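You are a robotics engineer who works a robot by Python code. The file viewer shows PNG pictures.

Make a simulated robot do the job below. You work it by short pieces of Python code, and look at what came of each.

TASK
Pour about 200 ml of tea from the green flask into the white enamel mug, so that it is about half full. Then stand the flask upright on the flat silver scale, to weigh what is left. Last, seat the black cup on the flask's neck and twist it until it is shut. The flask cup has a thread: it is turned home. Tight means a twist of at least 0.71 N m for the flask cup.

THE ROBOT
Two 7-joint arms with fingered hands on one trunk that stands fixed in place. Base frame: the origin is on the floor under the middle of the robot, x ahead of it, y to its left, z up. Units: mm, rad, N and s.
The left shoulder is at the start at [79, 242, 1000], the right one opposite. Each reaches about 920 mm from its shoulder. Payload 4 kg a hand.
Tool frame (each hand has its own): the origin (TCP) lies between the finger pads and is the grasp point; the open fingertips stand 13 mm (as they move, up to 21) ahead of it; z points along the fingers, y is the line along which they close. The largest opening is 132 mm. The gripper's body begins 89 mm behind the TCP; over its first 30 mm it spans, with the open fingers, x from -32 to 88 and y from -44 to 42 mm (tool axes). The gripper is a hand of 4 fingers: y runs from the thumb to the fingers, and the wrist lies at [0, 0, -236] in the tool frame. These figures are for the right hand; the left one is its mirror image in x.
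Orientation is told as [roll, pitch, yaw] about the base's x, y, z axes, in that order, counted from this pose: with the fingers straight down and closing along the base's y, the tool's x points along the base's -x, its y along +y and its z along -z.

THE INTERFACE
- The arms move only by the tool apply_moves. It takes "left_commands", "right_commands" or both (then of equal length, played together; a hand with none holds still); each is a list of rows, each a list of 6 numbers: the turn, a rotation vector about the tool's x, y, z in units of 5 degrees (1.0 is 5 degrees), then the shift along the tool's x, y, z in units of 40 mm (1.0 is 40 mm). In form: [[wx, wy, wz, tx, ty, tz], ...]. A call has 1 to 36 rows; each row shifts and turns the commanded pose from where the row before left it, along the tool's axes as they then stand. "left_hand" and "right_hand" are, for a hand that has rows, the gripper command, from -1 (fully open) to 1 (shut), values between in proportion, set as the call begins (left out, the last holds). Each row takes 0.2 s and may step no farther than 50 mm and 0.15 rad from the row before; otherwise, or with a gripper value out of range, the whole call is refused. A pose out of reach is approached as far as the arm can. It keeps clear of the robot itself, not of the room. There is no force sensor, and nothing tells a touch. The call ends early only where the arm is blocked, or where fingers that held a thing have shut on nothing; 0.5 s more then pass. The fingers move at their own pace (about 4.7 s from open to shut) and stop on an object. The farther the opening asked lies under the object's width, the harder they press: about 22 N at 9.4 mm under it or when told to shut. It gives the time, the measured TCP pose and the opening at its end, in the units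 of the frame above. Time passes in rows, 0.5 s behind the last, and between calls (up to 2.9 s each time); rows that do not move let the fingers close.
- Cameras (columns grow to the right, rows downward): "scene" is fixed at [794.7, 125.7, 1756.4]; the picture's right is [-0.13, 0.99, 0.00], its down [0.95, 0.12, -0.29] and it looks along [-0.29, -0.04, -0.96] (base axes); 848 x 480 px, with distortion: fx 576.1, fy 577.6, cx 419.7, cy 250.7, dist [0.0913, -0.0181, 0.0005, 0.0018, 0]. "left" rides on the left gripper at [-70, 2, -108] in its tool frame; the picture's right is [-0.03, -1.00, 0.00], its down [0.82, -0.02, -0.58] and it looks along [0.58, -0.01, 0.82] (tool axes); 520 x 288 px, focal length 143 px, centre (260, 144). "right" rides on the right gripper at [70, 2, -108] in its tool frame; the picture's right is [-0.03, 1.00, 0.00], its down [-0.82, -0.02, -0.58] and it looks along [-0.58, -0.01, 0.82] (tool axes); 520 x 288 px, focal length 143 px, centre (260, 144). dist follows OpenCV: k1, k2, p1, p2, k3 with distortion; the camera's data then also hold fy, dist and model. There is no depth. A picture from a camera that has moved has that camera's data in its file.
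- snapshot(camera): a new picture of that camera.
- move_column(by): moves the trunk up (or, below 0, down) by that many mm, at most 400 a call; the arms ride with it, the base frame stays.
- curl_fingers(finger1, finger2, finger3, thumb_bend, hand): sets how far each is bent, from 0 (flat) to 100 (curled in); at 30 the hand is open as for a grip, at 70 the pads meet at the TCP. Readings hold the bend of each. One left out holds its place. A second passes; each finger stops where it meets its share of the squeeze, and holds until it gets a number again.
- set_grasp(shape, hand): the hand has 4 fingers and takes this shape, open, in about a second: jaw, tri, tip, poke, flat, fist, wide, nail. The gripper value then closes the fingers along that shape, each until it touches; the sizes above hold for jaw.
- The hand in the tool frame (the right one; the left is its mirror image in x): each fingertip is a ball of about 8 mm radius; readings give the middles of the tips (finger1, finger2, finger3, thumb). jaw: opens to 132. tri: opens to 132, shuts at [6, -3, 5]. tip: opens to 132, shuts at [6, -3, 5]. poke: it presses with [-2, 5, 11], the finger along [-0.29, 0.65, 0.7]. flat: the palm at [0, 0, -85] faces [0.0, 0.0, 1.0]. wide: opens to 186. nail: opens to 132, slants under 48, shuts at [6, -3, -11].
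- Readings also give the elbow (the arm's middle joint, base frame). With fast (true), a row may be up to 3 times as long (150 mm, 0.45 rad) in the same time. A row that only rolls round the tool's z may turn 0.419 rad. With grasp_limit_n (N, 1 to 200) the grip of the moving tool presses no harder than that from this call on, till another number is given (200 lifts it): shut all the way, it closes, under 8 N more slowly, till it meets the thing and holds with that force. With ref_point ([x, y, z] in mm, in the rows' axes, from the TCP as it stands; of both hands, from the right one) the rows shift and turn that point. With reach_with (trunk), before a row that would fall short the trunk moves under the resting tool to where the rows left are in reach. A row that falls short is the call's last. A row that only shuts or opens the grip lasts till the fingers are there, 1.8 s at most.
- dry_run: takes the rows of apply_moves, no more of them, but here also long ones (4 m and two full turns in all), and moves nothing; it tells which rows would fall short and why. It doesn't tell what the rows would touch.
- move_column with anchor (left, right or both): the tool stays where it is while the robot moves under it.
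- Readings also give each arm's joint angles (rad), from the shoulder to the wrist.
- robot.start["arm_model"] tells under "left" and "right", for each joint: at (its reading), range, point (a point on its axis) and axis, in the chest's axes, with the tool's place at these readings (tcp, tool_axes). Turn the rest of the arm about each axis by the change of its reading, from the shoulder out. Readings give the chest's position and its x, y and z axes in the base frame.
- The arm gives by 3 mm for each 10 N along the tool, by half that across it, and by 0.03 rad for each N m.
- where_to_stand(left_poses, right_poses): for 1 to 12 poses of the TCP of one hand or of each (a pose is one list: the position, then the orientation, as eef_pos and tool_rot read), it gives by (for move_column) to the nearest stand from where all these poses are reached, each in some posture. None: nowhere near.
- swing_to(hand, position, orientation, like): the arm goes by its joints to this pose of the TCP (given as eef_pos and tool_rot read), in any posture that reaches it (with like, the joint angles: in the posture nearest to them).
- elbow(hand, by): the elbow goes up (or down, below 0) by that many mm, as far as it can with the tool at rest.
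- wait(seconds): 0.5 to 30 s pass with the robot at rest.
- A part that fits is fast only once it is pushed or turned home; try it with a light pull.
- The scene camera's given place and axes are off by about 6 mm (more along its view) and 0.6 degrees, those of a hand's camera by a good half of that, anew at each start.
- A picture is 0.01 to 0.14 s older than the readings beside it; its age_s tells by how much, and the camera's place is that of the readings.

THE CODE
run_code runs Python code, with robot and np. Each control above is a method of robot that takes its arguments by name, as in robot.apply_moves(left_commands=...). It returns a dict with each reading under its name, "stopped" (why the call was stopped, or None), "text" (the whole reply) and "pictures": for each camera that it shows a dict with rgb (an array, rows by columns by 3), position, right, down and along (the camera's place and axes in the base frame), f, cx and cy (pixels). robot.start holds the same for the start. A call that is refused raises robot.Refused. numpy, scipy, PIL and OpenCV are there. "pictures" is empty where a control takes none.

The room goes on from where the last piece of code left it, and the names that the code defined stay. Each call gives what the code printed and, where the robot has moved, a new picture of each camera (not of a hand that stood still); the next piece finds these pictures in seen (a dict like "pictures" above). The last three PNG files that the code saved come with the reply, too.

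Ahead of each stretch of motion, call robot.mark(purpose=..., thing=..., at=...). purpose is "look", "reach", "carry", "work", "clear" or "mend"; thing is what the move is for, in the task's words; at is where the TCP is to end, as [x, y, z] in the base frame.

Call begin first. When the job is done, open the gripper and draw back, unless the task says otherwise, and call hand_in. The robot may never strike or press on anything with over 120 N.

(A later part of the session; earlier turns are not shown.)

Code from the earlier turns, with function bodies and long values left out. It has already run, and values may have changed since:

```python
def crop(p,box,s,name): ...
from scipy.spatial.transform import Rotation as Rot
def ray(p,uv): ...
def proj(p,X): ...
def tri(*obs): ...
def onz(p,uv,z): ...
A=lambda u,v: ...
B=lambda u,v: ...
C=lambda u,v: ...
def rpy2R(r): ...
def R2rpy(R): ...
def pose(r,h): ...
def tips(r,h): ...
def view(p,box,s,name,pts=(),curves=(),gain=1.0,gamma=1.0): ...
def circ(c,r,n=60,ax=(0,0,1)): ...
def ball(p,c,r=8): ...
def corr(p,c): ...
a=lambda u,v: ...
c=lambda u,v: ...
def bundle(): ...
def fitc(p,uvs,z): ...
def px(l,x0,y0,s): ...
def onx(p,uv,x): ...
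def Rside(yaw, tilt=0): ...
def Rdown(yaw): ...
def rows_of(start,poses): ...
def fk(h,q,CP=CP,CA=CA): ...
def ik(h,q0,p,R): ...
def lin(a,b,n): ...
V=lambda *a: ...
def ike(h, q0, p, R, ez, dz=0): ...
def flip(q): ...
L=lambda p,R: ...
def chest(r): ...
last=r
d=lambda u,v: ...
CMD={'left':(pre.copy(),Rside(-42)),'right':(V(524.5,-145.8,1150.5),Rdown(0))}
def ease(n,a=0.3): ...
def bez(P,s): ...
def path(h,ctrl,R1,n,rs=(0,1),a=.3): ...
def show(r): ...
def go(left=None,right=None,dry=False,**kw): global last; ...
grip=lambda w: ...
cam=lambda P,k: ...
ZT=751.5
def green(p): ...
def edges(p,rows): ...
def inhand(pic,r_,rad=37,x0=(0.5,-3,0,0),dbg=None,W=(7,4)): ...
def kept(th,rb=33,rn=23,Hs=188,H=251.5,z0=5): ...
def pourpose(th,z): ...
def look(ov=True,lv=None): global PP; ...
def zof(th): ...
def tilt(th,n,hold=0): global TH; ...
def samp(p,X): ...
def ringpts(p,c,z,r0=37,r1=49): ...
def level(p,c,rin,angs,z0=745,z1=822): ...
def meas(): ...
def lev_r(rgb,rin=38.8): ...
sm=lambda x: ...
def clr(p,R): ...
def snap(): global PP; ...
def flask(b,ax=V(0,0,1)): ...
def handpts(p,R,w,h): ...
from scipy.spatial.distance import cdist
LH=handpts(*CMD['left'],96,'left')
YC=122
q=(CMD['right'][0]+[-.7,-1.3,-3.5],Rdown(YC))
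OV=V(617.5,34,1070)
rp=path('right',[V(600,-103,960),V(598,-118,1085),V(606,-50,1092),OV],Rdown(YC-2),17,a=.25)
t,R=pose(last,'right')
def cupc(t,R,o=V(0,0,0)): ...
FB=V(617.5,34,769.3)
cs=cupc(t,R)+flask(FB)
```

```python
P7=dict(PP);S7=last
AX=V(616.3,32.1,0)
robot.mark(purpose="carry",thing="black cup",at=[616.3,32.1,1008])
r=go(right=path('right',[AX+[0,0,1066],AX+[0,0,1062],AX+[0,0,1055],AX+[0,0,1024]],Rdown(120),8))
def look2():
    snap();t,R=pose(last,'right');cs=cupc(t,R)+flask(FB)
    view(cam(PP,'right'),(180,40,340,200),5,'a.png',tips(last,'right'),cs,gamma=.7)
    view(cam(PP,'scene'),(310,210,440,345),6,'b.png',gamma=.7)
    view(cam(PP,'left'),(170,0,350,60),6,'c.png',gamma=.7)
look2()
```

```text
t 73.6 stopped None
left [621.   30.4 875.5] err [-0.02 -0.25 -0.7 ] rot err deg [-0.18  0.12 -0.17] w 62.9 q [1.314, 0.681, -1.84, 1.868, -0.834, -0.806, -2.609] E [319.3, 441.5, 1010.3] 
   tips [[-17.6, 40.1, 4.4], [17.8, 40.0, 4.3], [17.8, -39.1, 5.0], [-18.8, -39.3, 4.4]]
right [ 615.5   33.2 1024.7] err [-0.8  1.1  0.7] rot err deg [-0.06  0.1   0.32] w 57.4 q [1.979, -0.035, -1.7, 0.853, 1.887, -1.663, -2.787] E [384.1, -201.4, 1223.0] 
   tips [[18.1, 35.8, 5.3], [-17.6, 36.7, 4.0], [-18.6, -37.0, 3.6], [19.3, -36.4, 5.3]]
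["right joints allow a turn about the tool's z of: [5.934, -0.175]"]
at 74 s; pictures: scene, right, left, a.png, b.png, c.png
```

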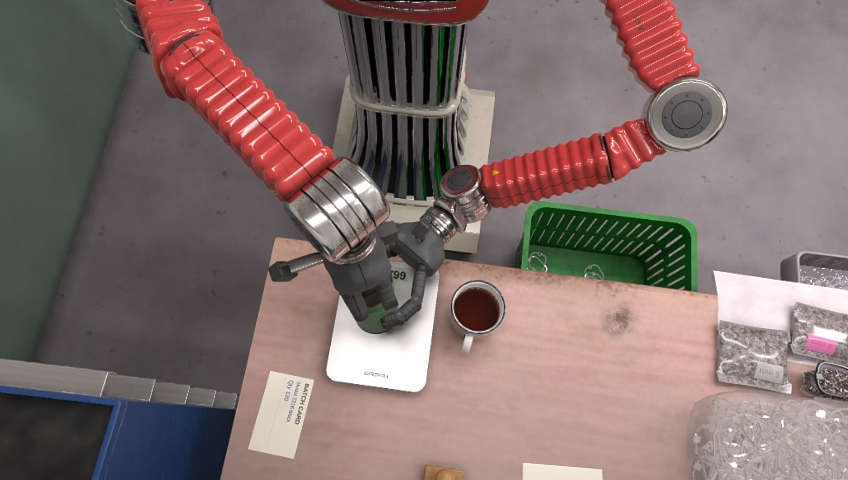

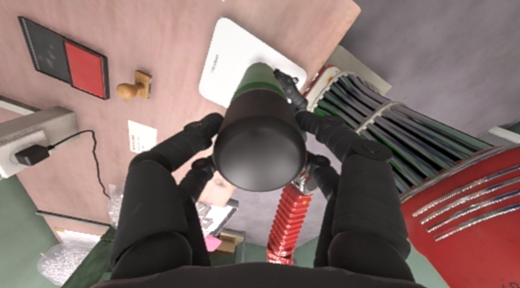

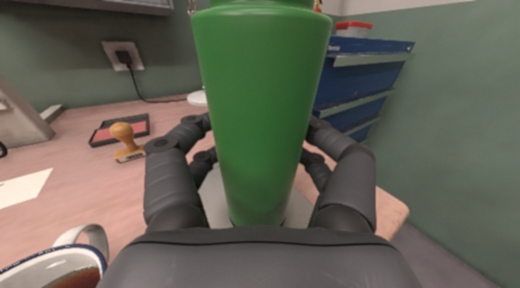

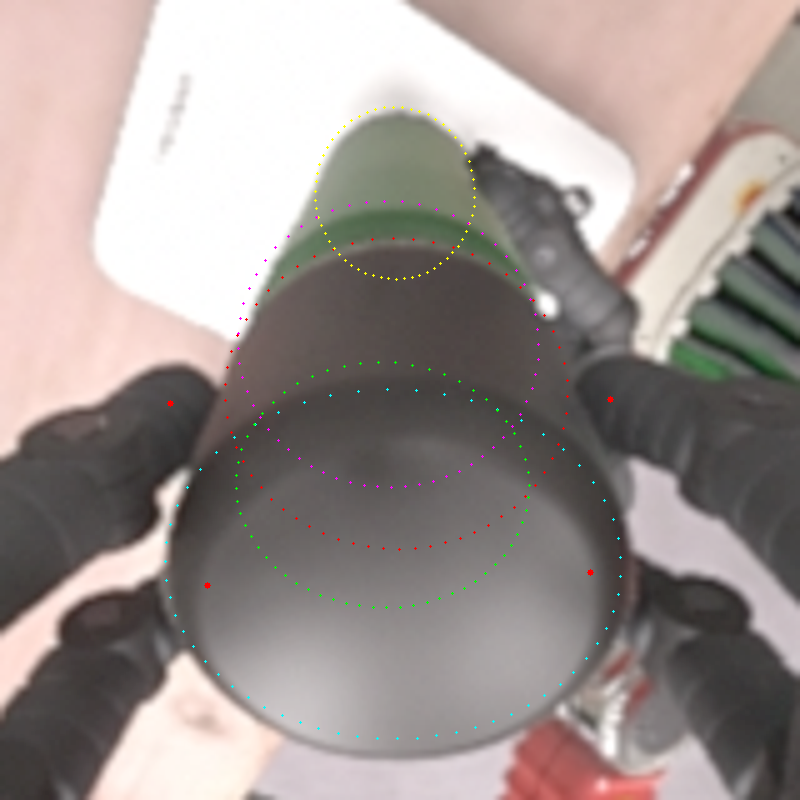

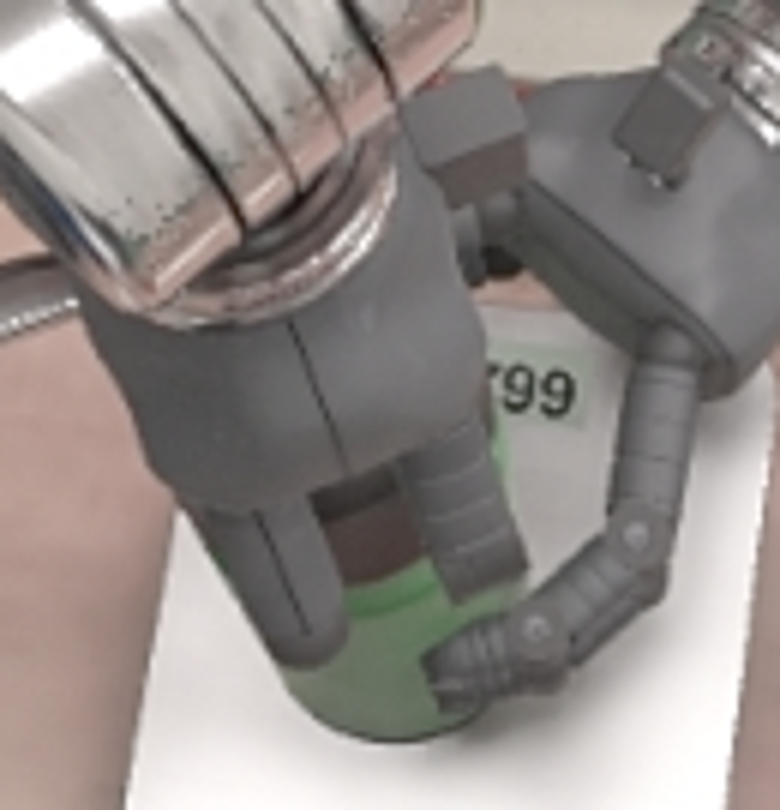

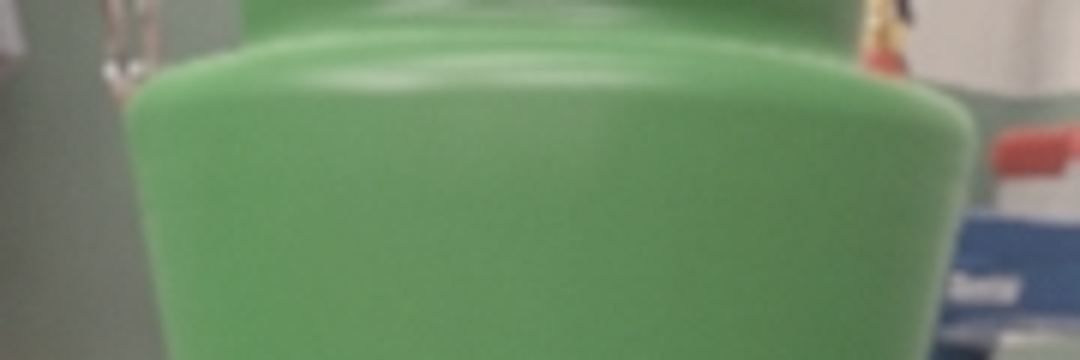

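```python
r=go(right=path('right',[AX+[0,0,1016]],Rdown(120),3));look2()
```

```text
t 74.5 stopped None
left [620.9  30.4 875.6] err [-0.12 -0.25 -0.6 ] rot err deg [-0.08  0.06 -0.06] w 62.9 q [1.312, 0.681, -1.84, 1.868, -0.834, -0.805, -2.609] E [319.3, 441.5, 1010.3] 
   tips [[-17.6, 40.1, 4.4], [17.8, 40.0, 4.3], [17.8, -39.1, 5.0], [-18.8, -39.3, 4.4]]
right [ 615.1   33.1 1016.8] err [-1.2  1.   0.8] rot err deg [-0.06  0.1   0.32] w 57.4 q [1.969, -0.031, -1.7, 0.866, 1.878, -1.653, -2.782] E [388.1, -202.5, 1220.3] 
   tips [[18.1, 35.8, 5.3], [-17.6, 36.7, 4.0], [-18.6, -37.0, 3.6], [19.3, -36.4, 5.3]]
["right joints allow a turn about the tool's z of: [5.934, -0.175]"]
at 75 s; pictures: scene, right, left, a.png, b.png, c.png
```

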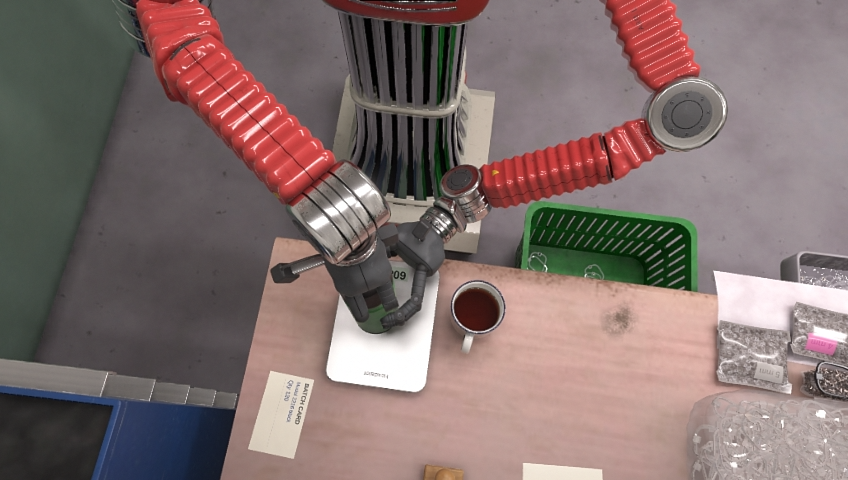

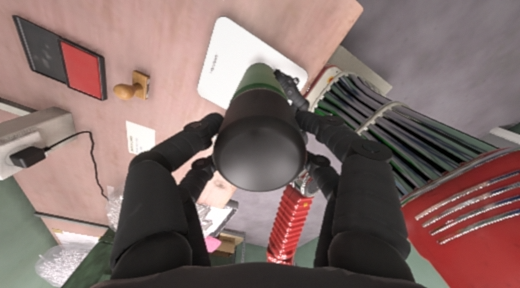

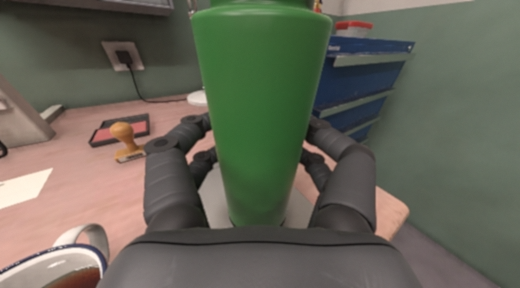

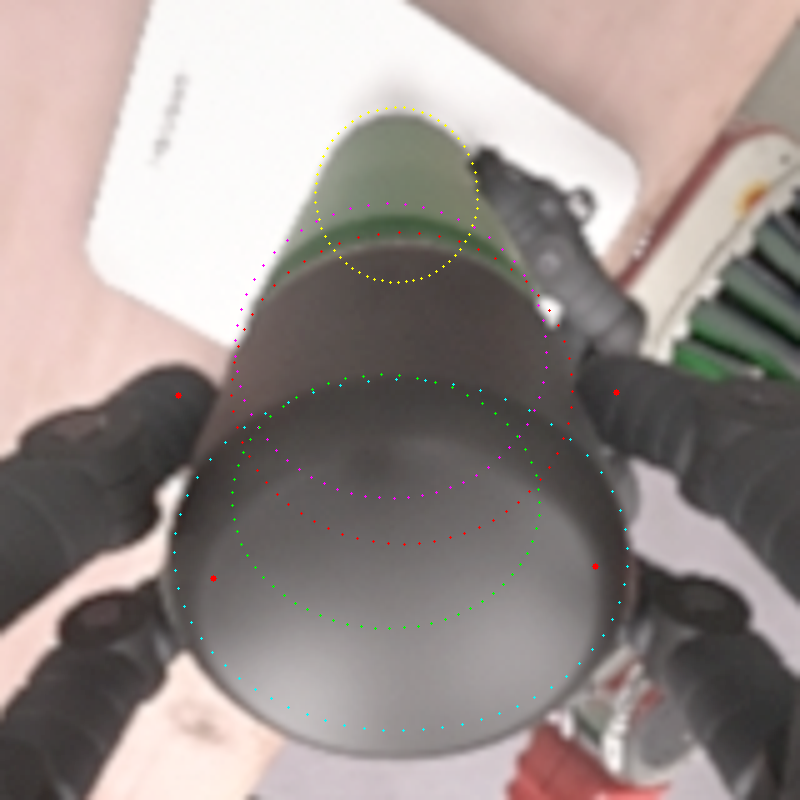

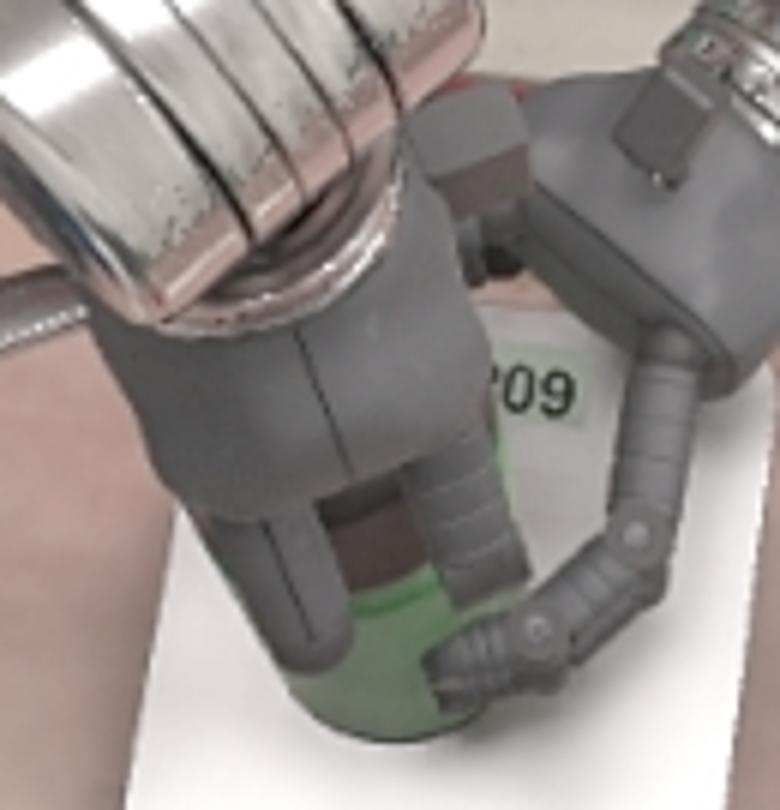

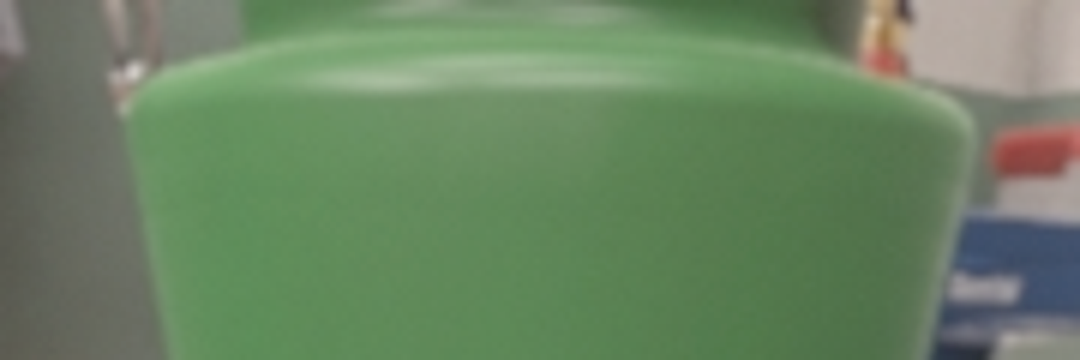

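```python
r=go(right=path('right',[AX+[0,0,1010]],Rdown(120),3));look2()
```

```text
t 75.4 stopped None
left [620.9  30.5 875.6] err [-0.12 -0.15 -0.6 ] rot err deg [-0.08  0.06 -0.17] w 62.9 q [1.312, 0.681, -1.84, 1.868, -0.836, -0.806, -2.609] E [319.3, 441.5, 1010.3] 
   tips [[-17.6, 40.1, 4.4], [17.8, 40.0, 4.3], [17.8, -39.1, 5.0], [-18.8, -39.3, 4.4]]
right [ 615.6   33.7 1010.2] err [-0.7  1.6  0.2] rot err deg [-0.06  0.1   0.32] w 57.4 q [1.958, -0.028, -1.702, 0.876, 1.871, -1.644, -2.775] E [390.2, -202.3, 1214.9] 
   tips [[18.1, 35.8, 5.3], [-17.6, 36.7, 4.0], [-18.6, -37.0, 3.6], [19.3, -36.4, 5.3]]
["right joints allow a turn about the tool's z of: [5.934, -0.175]"]
at 75 s; pictures: scene, right, a.png, b.png, c.png
```

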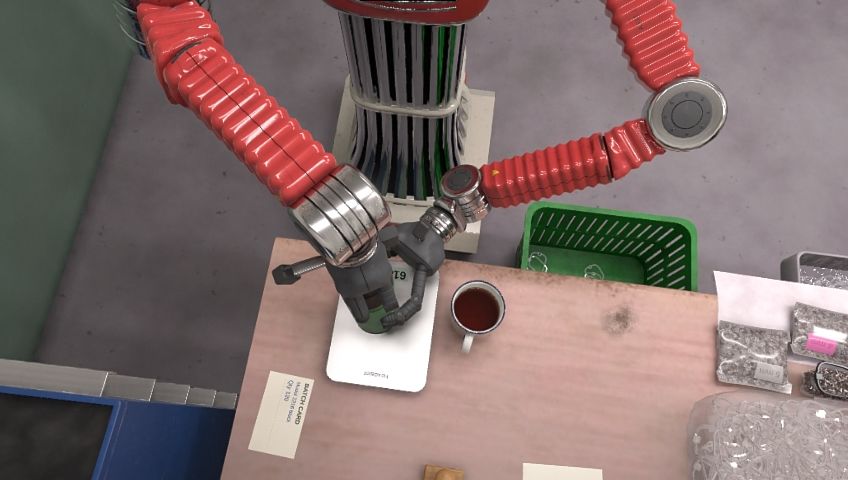

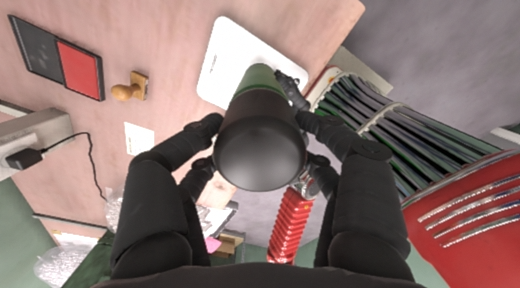

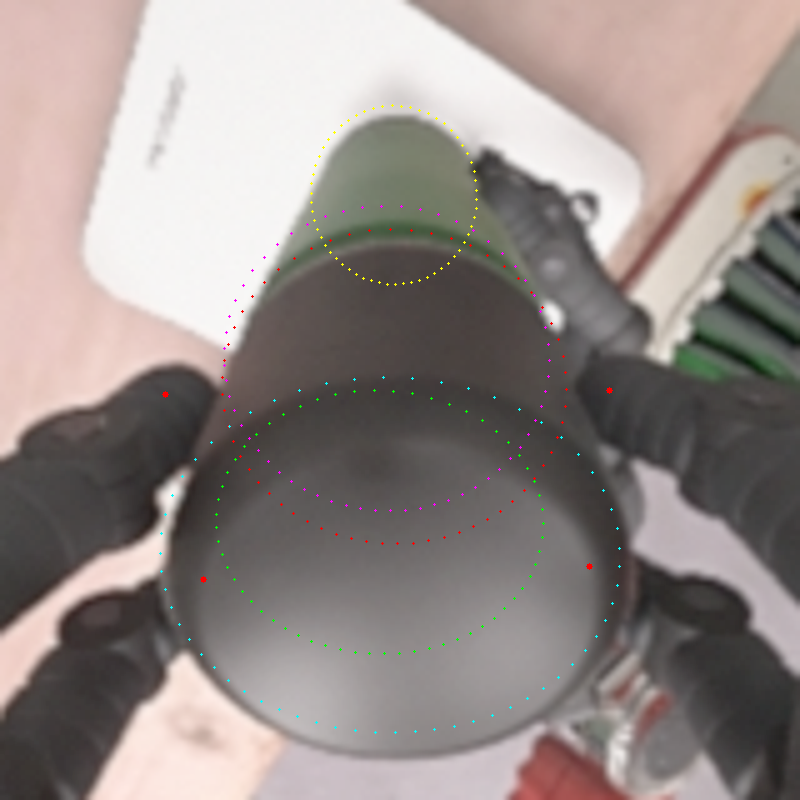

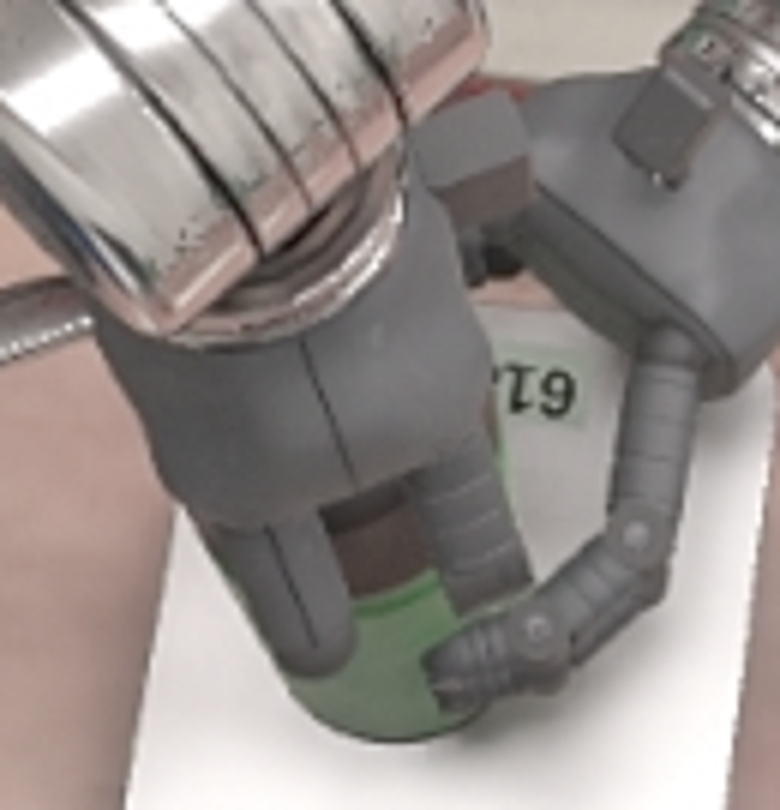

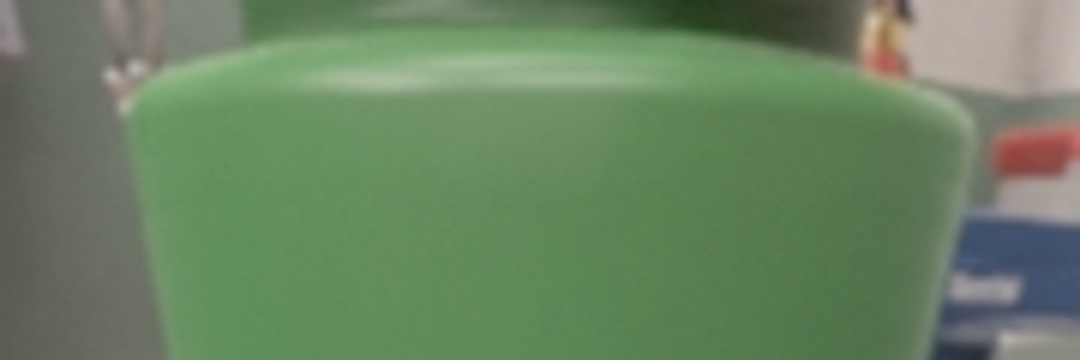

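```python
r=go(right=path('right',[AX+[0,0,1005]],Rdown(120),3));look2()
```

```text
t 76.5 stopped None
left [620.7  30.4 875.6] err [-0.32 -0.25 -0.6 ] rot err deg [-0.01  0.04 -0.4 ] w 63.0 q [1.314, 0.681, -1.841, 1.868, -0.833, -0.806, -2.611] E [321.0, 440.1, 1007.2] 
   tips [[-17.6, 40.1, 4.4], [17.8, 40.0, 4.3], [17.8, -39.1, 5.0], [-18.8, -39.3, 4.4]]
right [ 614.4   34.1 1007.1] err [-1.9  2.   2.1] rot err deg [-0.19 -0.24  0.32] w 57.4 q [1.955, -0.024, -1.702, 0.887, 1.864, -1.637, -2.768] E [389.3, -202.6, 1215.4] 
   tips [[18.1, 35.8, 5.3], [-17.6, 36.7, 4.0], [-18.6, -37.0, 3.6], [19.3, -36.4, 5.3]]
["right joints allow a turn about the tool's z of: [5.934, -0.175]"]
at 76 s; pictures: scene, left, a.png, b.png, c.png
```

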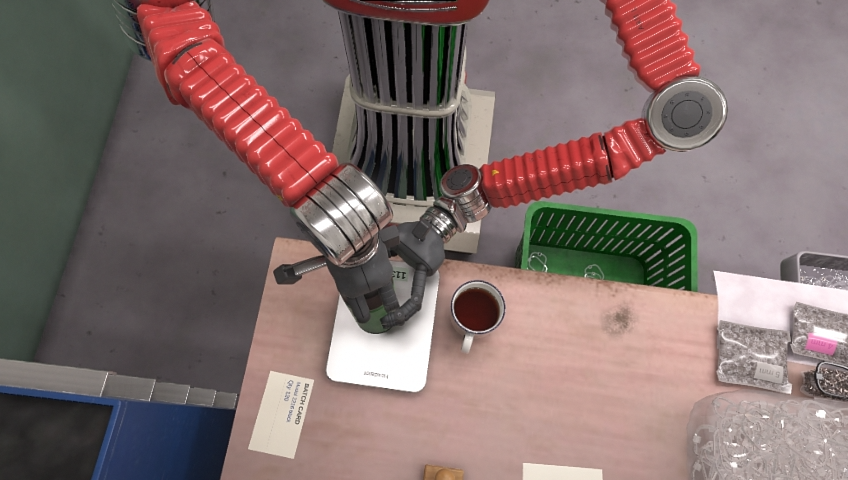

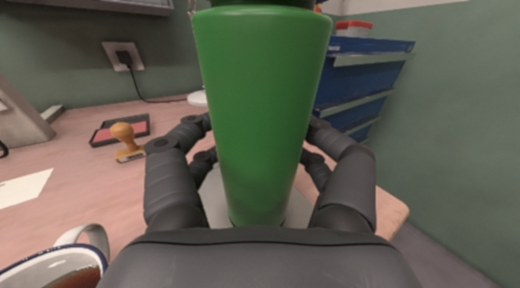

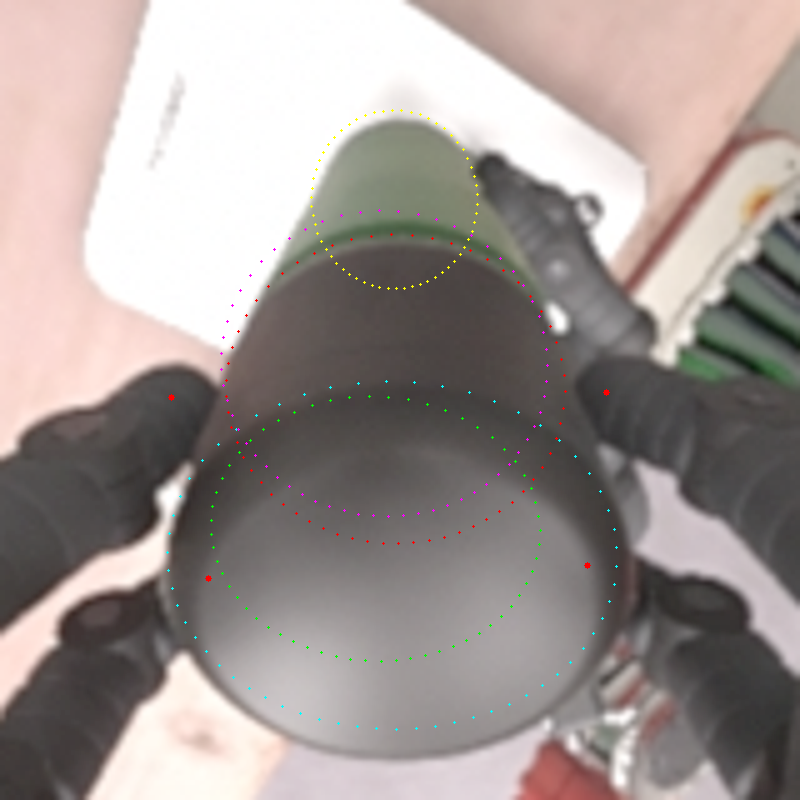

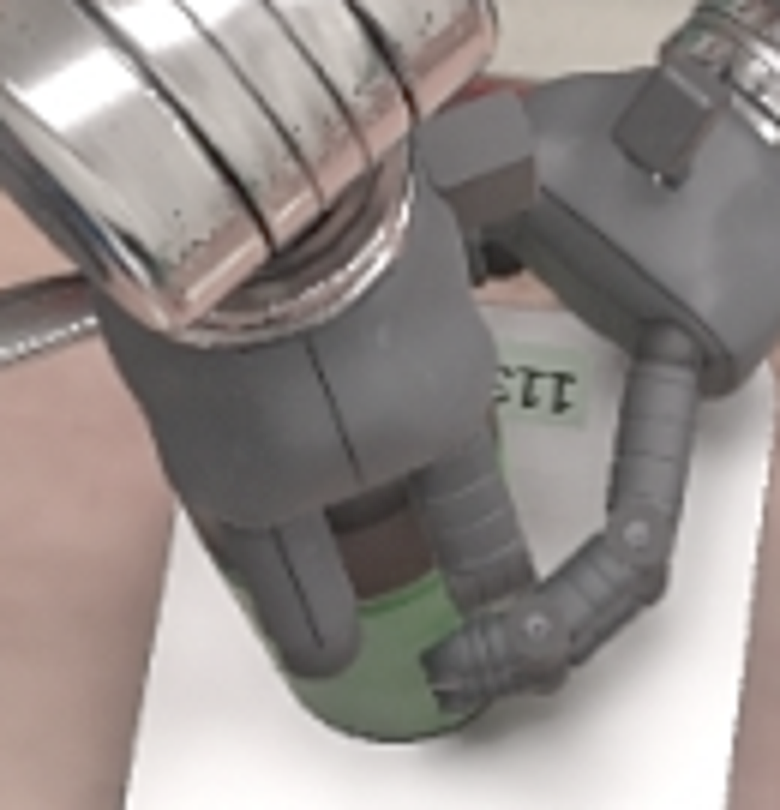

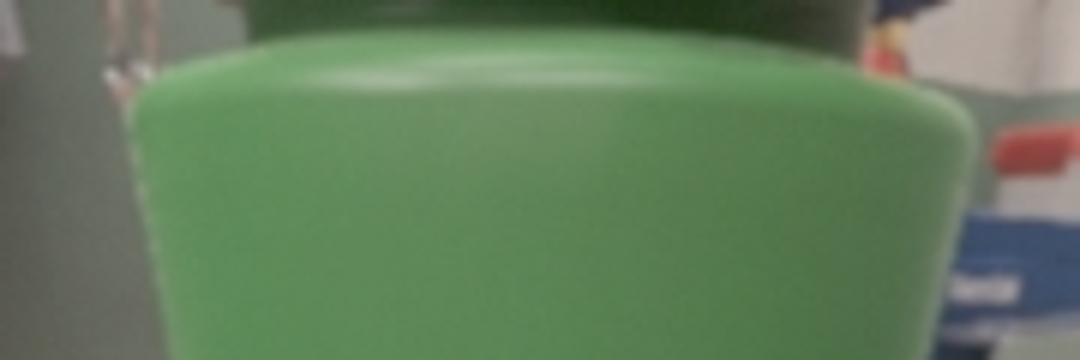

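```python
P8=dict(PP);S8=last
YW=120
def twist(d,dz,step=7.5):
    global YW
    n=int(np.ceil(abs(d)/step));p0=CMD['right'][0]
    rp=[(p0+[0,0,dz*(i+1)/n],Rdown(YW-d*(i+1)/n)) for i in range(n)];YW-=d
    robot.mark(purpose="work",thing="black cup",at=list(rp[-1][0]))
    return go(right=rp)
twist(90,-1.2);look2()
```

```text
t 79.3 stopped None
left [620.3  29.6 877.2] err [-0.72 -1.05  1.  ] rot err deg [ 0.16 -0.02 -0.  ] w 63.0 q [1.316, 0.677, -1.841, 1.869, -0.824, -0.813, -2.623] E [318.9, 439.7, 1009.5] 
   tips [[-17.6, 40.1, 4.4], [17.8, 40.0, 4.3], [17.8, -39.1, 5.0], [-18.8, -39.3, 4.4]]
right [ 615.6   33.4 1005.8] err [-0.7  1.3  2. ] rot err deg [0.02 0.08 0.37] w 57.4 q [2.0, -0.033, -1.808, 0.881, 1.974, -1.592, -1.22] E [385.6, -202.5, 1224.9] 
   tips [[18.1, 35.8, 5.3], [-17.6, 36.7, 4.0], [-18.6, -37.0, 3.6], [19.3, -36.4, 5.3]]
["right joints allow a turn about the tool's z of: [4.363, -1.745]"]
at 79 s; pictures: scene, right, left, a.png, b.png, c.png
```

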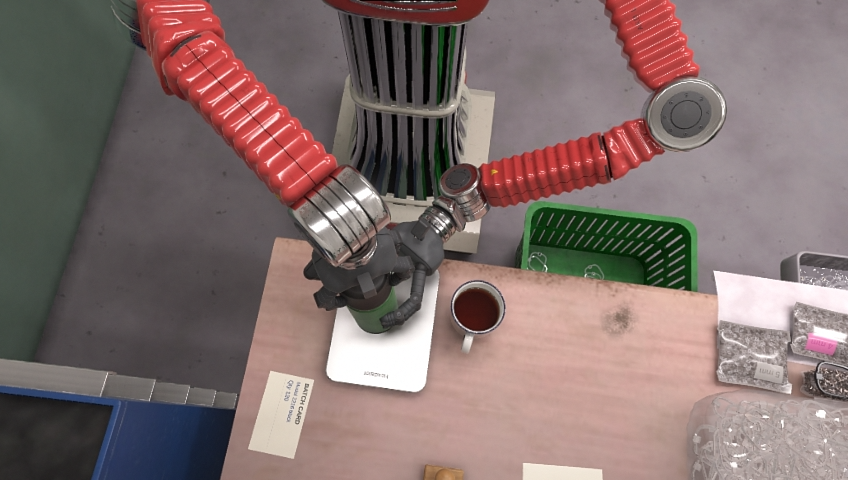

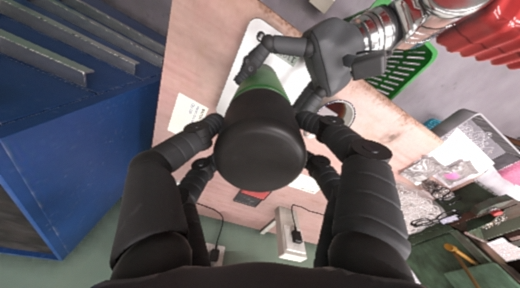

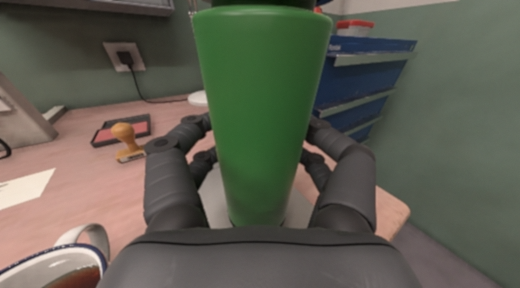

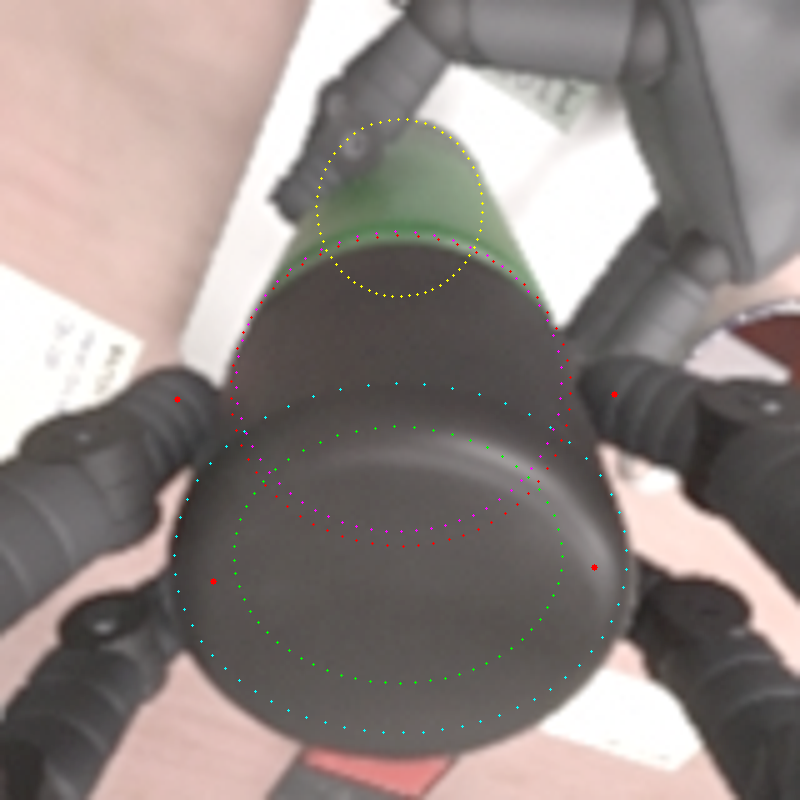

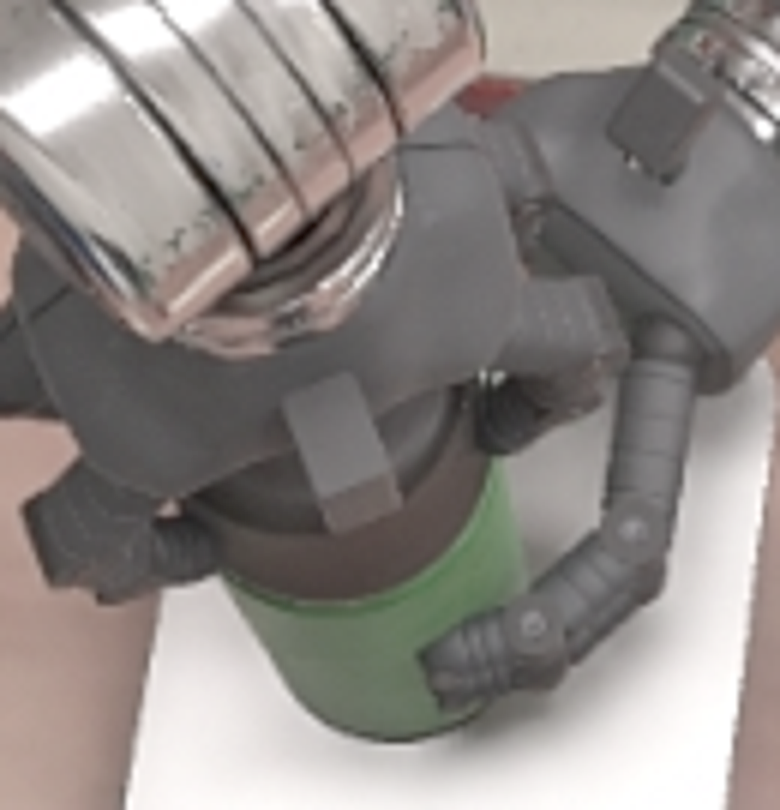

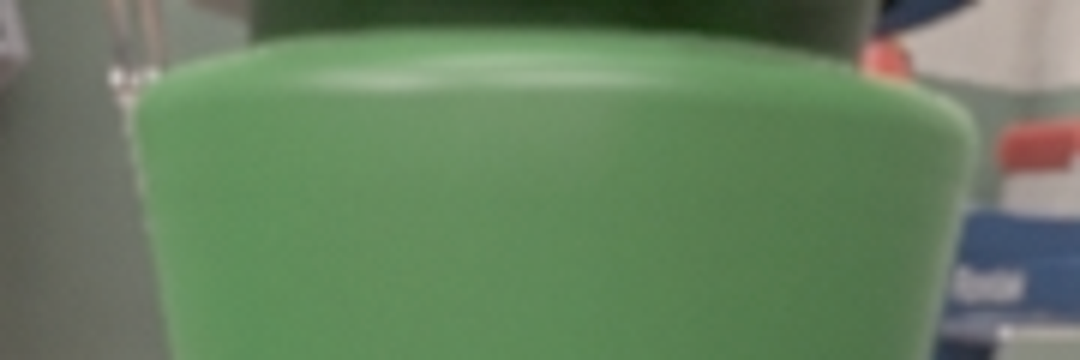

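```python
twist(90,-1.1);look2()
```

```text
t 82.0 stopped None
left [620.3  29.7 876.9] err [-0.72 -0.95  0.7 ] rot err deg [ 0.09 -0.04 -0.12] w 63.0 q [1.312, 0.677, -1.841, 1.868, -0.831, -0.81, -2.616] E [318.9, 439.7, 1009.5] 
   tips [[-17.6, 40.1, 4.4], [17.8, 40.0, 4.3], [17.8, -39.1, 5.0], [-18.8, -39.3, 4.4]]
right [ 615.6   33.6 1005.5] err [-0.7  1.5  2.8] rot err deg [0.5  0.29 0.47] w 57.5 q [2.068, -0.056, -1.972, 0.878, 2.143, -1.515, 0.309] E [375.6, -192.5, 1243.8] 
   tips [[18.1, 35.8, 5.3], [-17.6, 36.7, 4.0], [-18.6, -37.0, 3.6], [19.3, -36.4, 5.3]]
["right joints allow a turn about the tool's z of: [2.793, -3.316]"]
at 82 s; pictures: scene, right, left, a.png, b.png, c.png
```

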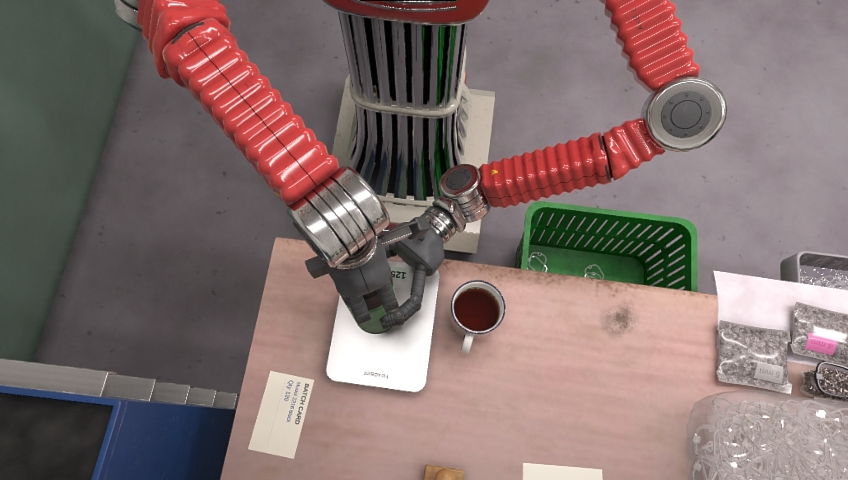

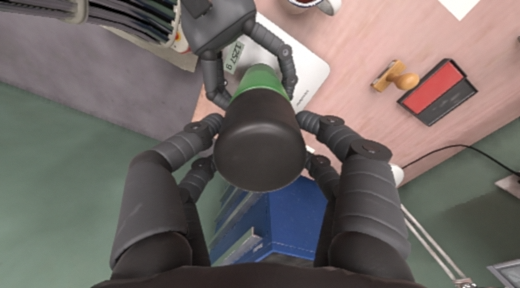

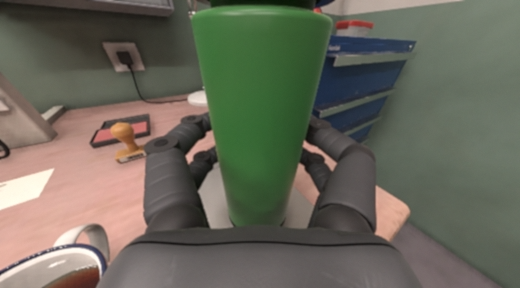

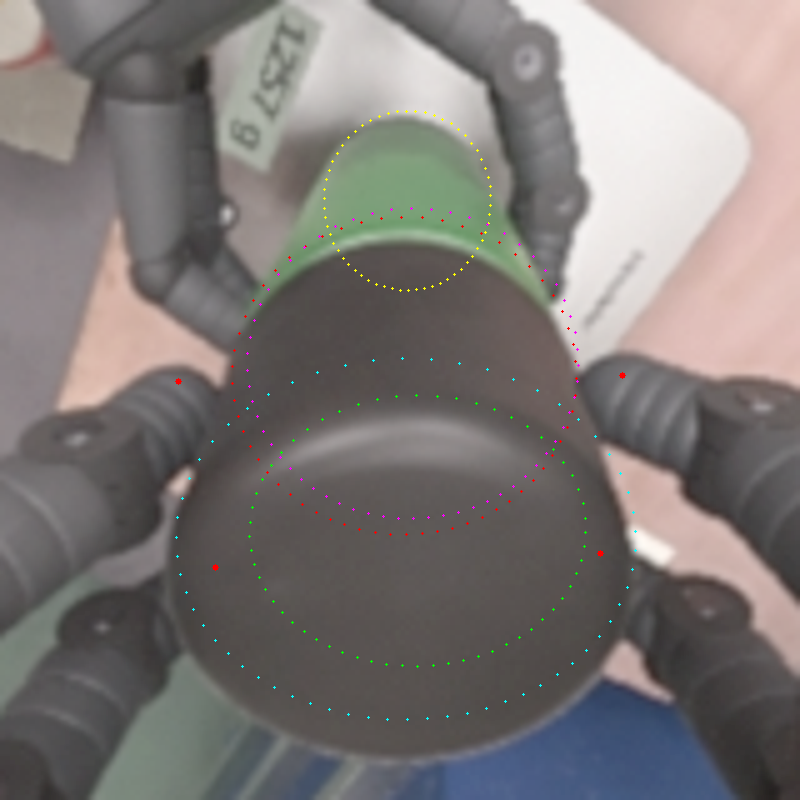

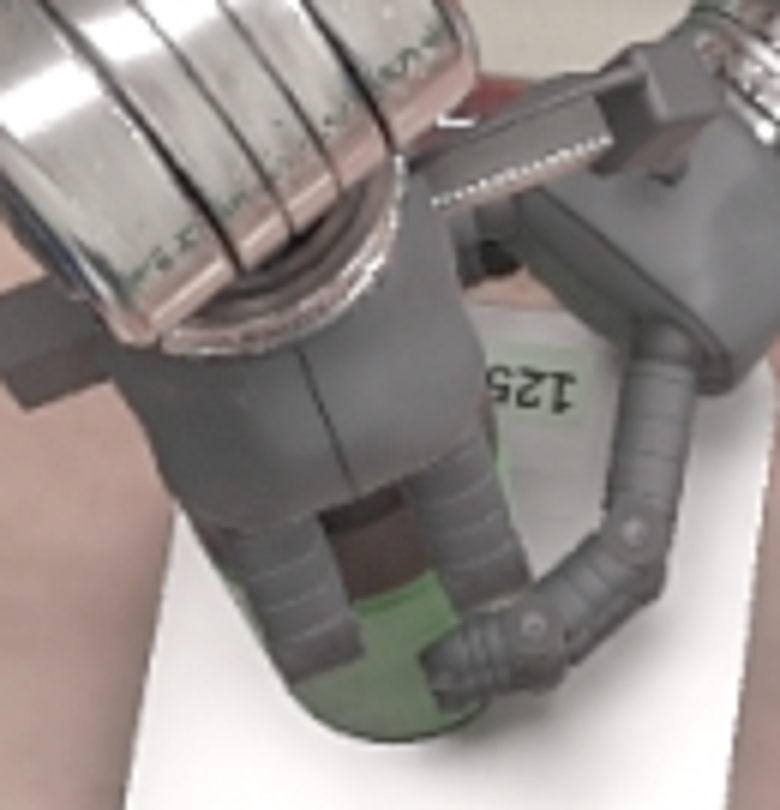

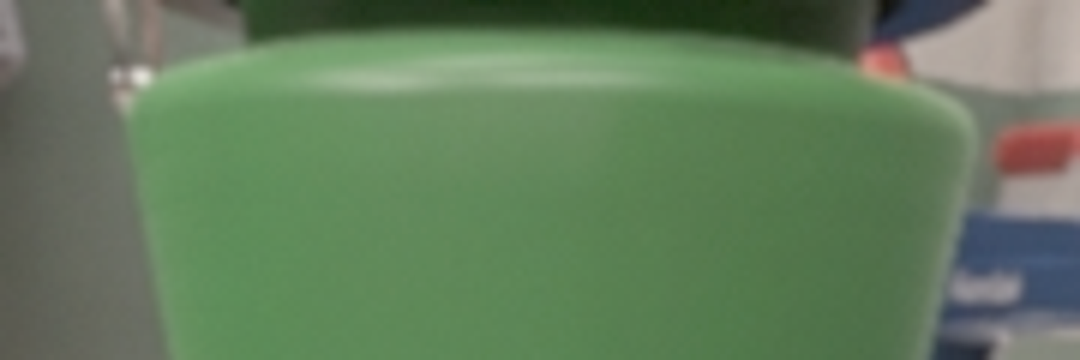

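```python
twist(75,-0.7);look2()
```

```text
t 84.3 stopped None
left [620.4  30.1 876.9] err [-0.62 -0.55  0.7 ] rot err deg [ 0.01  0.05 -0.17] w 63.0 q [1.314, 0.679, -1.841, 1.869, -0.827, -0.81, -2.616] E [318.9, 439.7, 1009.5] 
   tips [[-17.6, 40.1, 4.4], [17.8, 40.0, 4.3], [17.8, -39.1, 5.0], [-18.8, -39.3, 4.4]]
right [ 618.4   33.3 1004.2] err [2.1 1.2 2.2] rot err deg [ 0.12 -0.12  0.3 ] w 57.3 q [2.122, -0.082, -2.098, 0.885, 2.265, -1.459, 1.587] E [369.7, -184.0, 1257.6] 
   tips [[18.1, 35.8, 5.3], [-17.6, 36.7, 4.0], [-18.6, -37.0, 3.6], [19.3, -36.4, 5.3]]
["right joints allow a turn about the tool's z of: [1.571, -4.712]"]
at 84 s; pictures: scene, right, left, a.png, b.png, c.png
```

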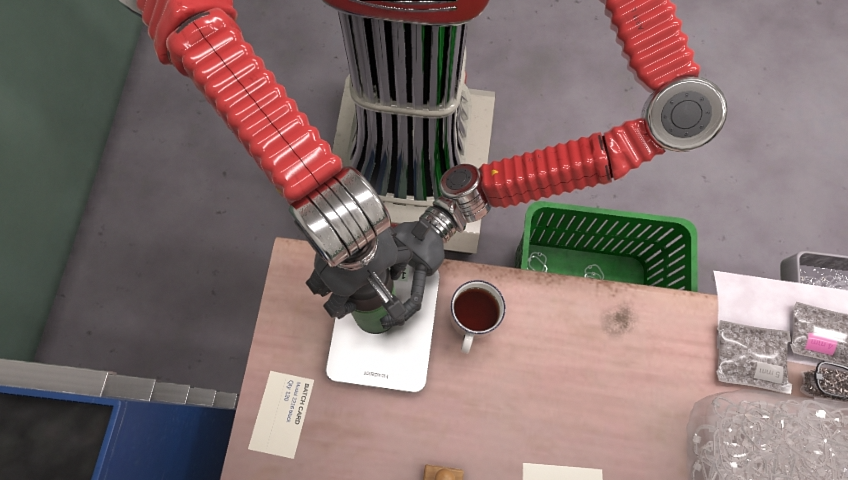

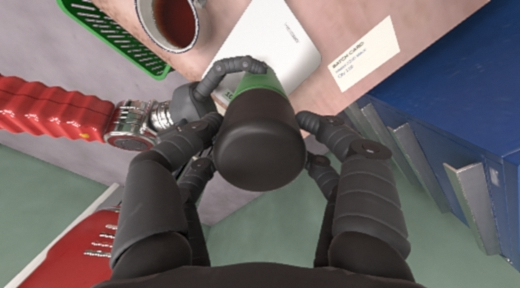

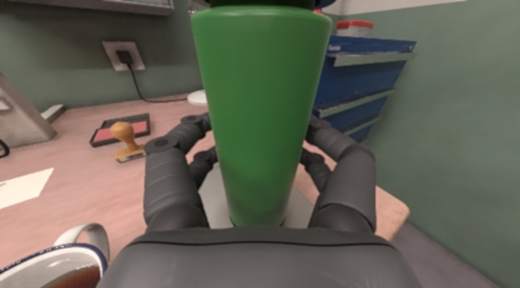

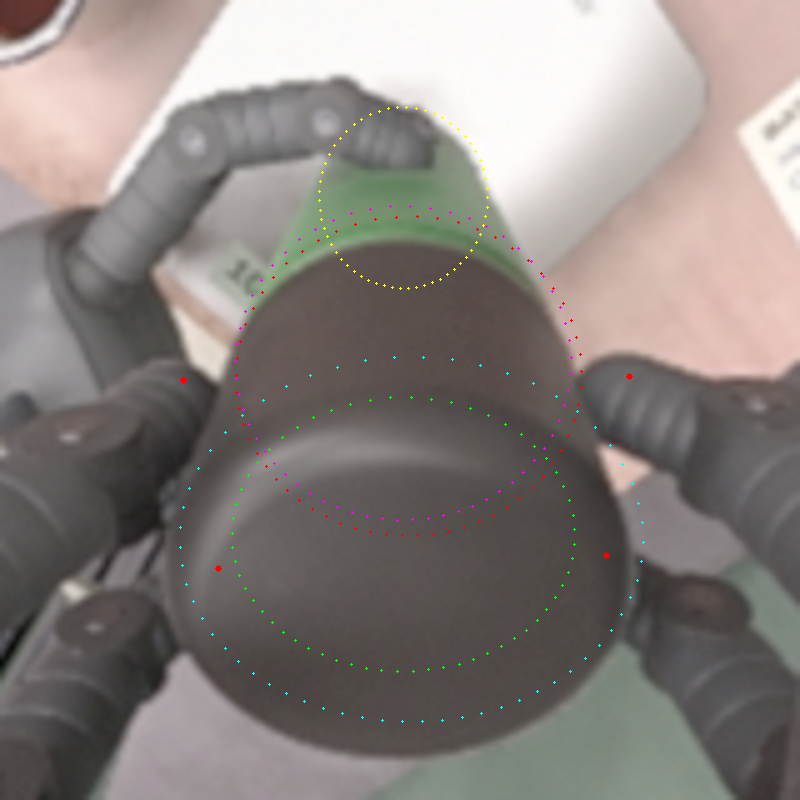

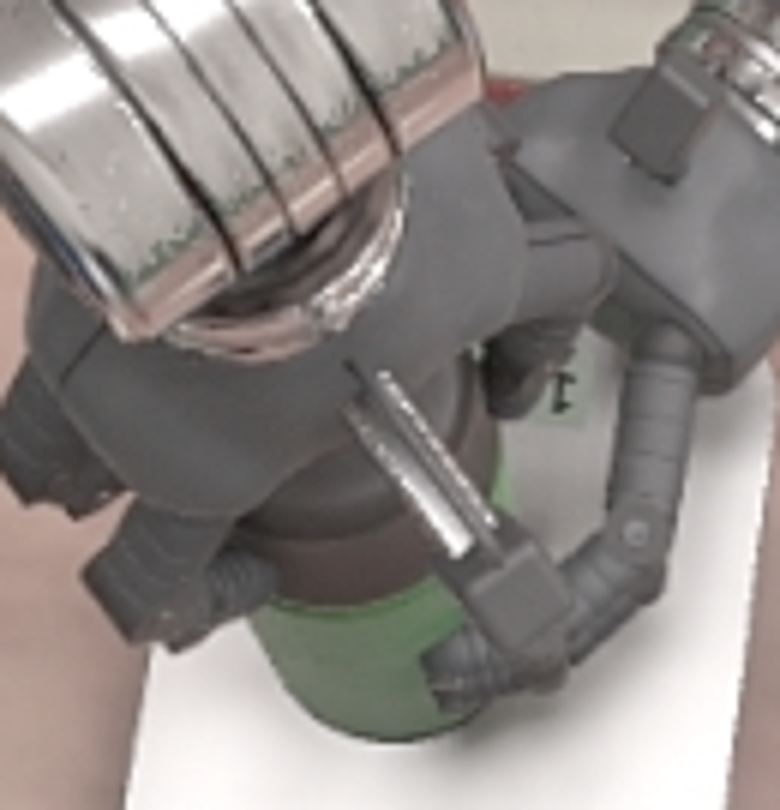

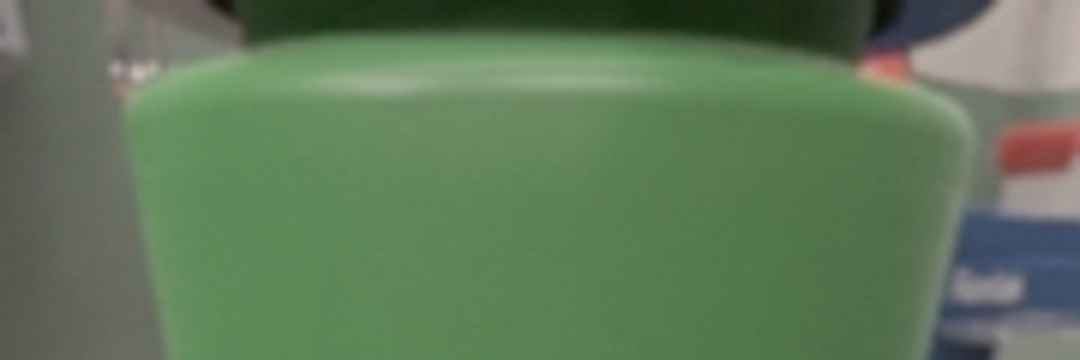

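```python
lag=lambda h:float(np.degrees(Rot.from_matrix(pose(last,h)[1]@CMD[h][1].T).as_rotvec())[2])
twist(40,-0.45,8)
if lag('right')<1.2: twist(38,-0.45,8)
look2()
```

```text
t 85.7 stopped None
left [620.5  29.5 876. ] err [-0.52 -1.15 -0.2 ] rot err deg [ 0.04  0.16 -0.06] w 62.9 q [1.316, 0.681, -1.841, 1.871, -0.826, -0.81, -2.616] E [319.7, 442.2, 1007.9] 
   tips [[-17.6, 40.1, 4.4], [17.8, 40.0, 4.3], [17.8, -39.1, 5.0], [-18.8, -39.3, 4.4]]
right [ 618.2   33.2 1003.8] err [1.9  1.1  2.25] rot err deg [ 0.22 -0.56  0.25] w 57.2 q [2.131, -0.077, -2.108, 0.902, 2.272, -1.443, 2.29] E [371.8, -188.4, 1259.8] 
   tips [[18.1, 35.8, 5.3], [-17.6, 36.7, 4.0], [-18.6, -37.0, 3.6], [19.3, -36.4, 5.3]]
["right joints allow a turn about the tool's z of: [0.873, -5.411]"]
t 87.1 stopped None
left [620.7  29.2 876.2] err [-0.32 -1.45  0.  ] rot err deg [ 0.11  0.19 -0.06] w 63.0 q [1.316, 0.679, -1.841, 1.869, -0.826, -0.808, -2.618] E [317.7, 440.2, 1008.8] 
   tips [[-17.6, 40.1, 4.4], [17.8, 40.0, 4.3], [17.8, -39.1, 5.0], [-18.8, -39.3, 4.4]]
right [ 615.6   32.4 1004.7] err [-0.7  0.3  3.6] rot err deg [ 0.02 -0.29  0.54] w 57.2 q [2.159, -0.106, -2.194, 0.887, 2.361, -1.424, 2.913] E [369.3, -179.5, 1266.7] 
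   tips [[18.1, 35.8, 5.3], [-17.6, 36.7, 4.0], [-18.6, -37.0, 3.6], [19.3, -36.4, 5.3]]
["right joints allow a turn about the tool's z of: [0.175, -5.934]"]
at 87 s; pictures: scene, right, left, a.png, b.png, c.png
```

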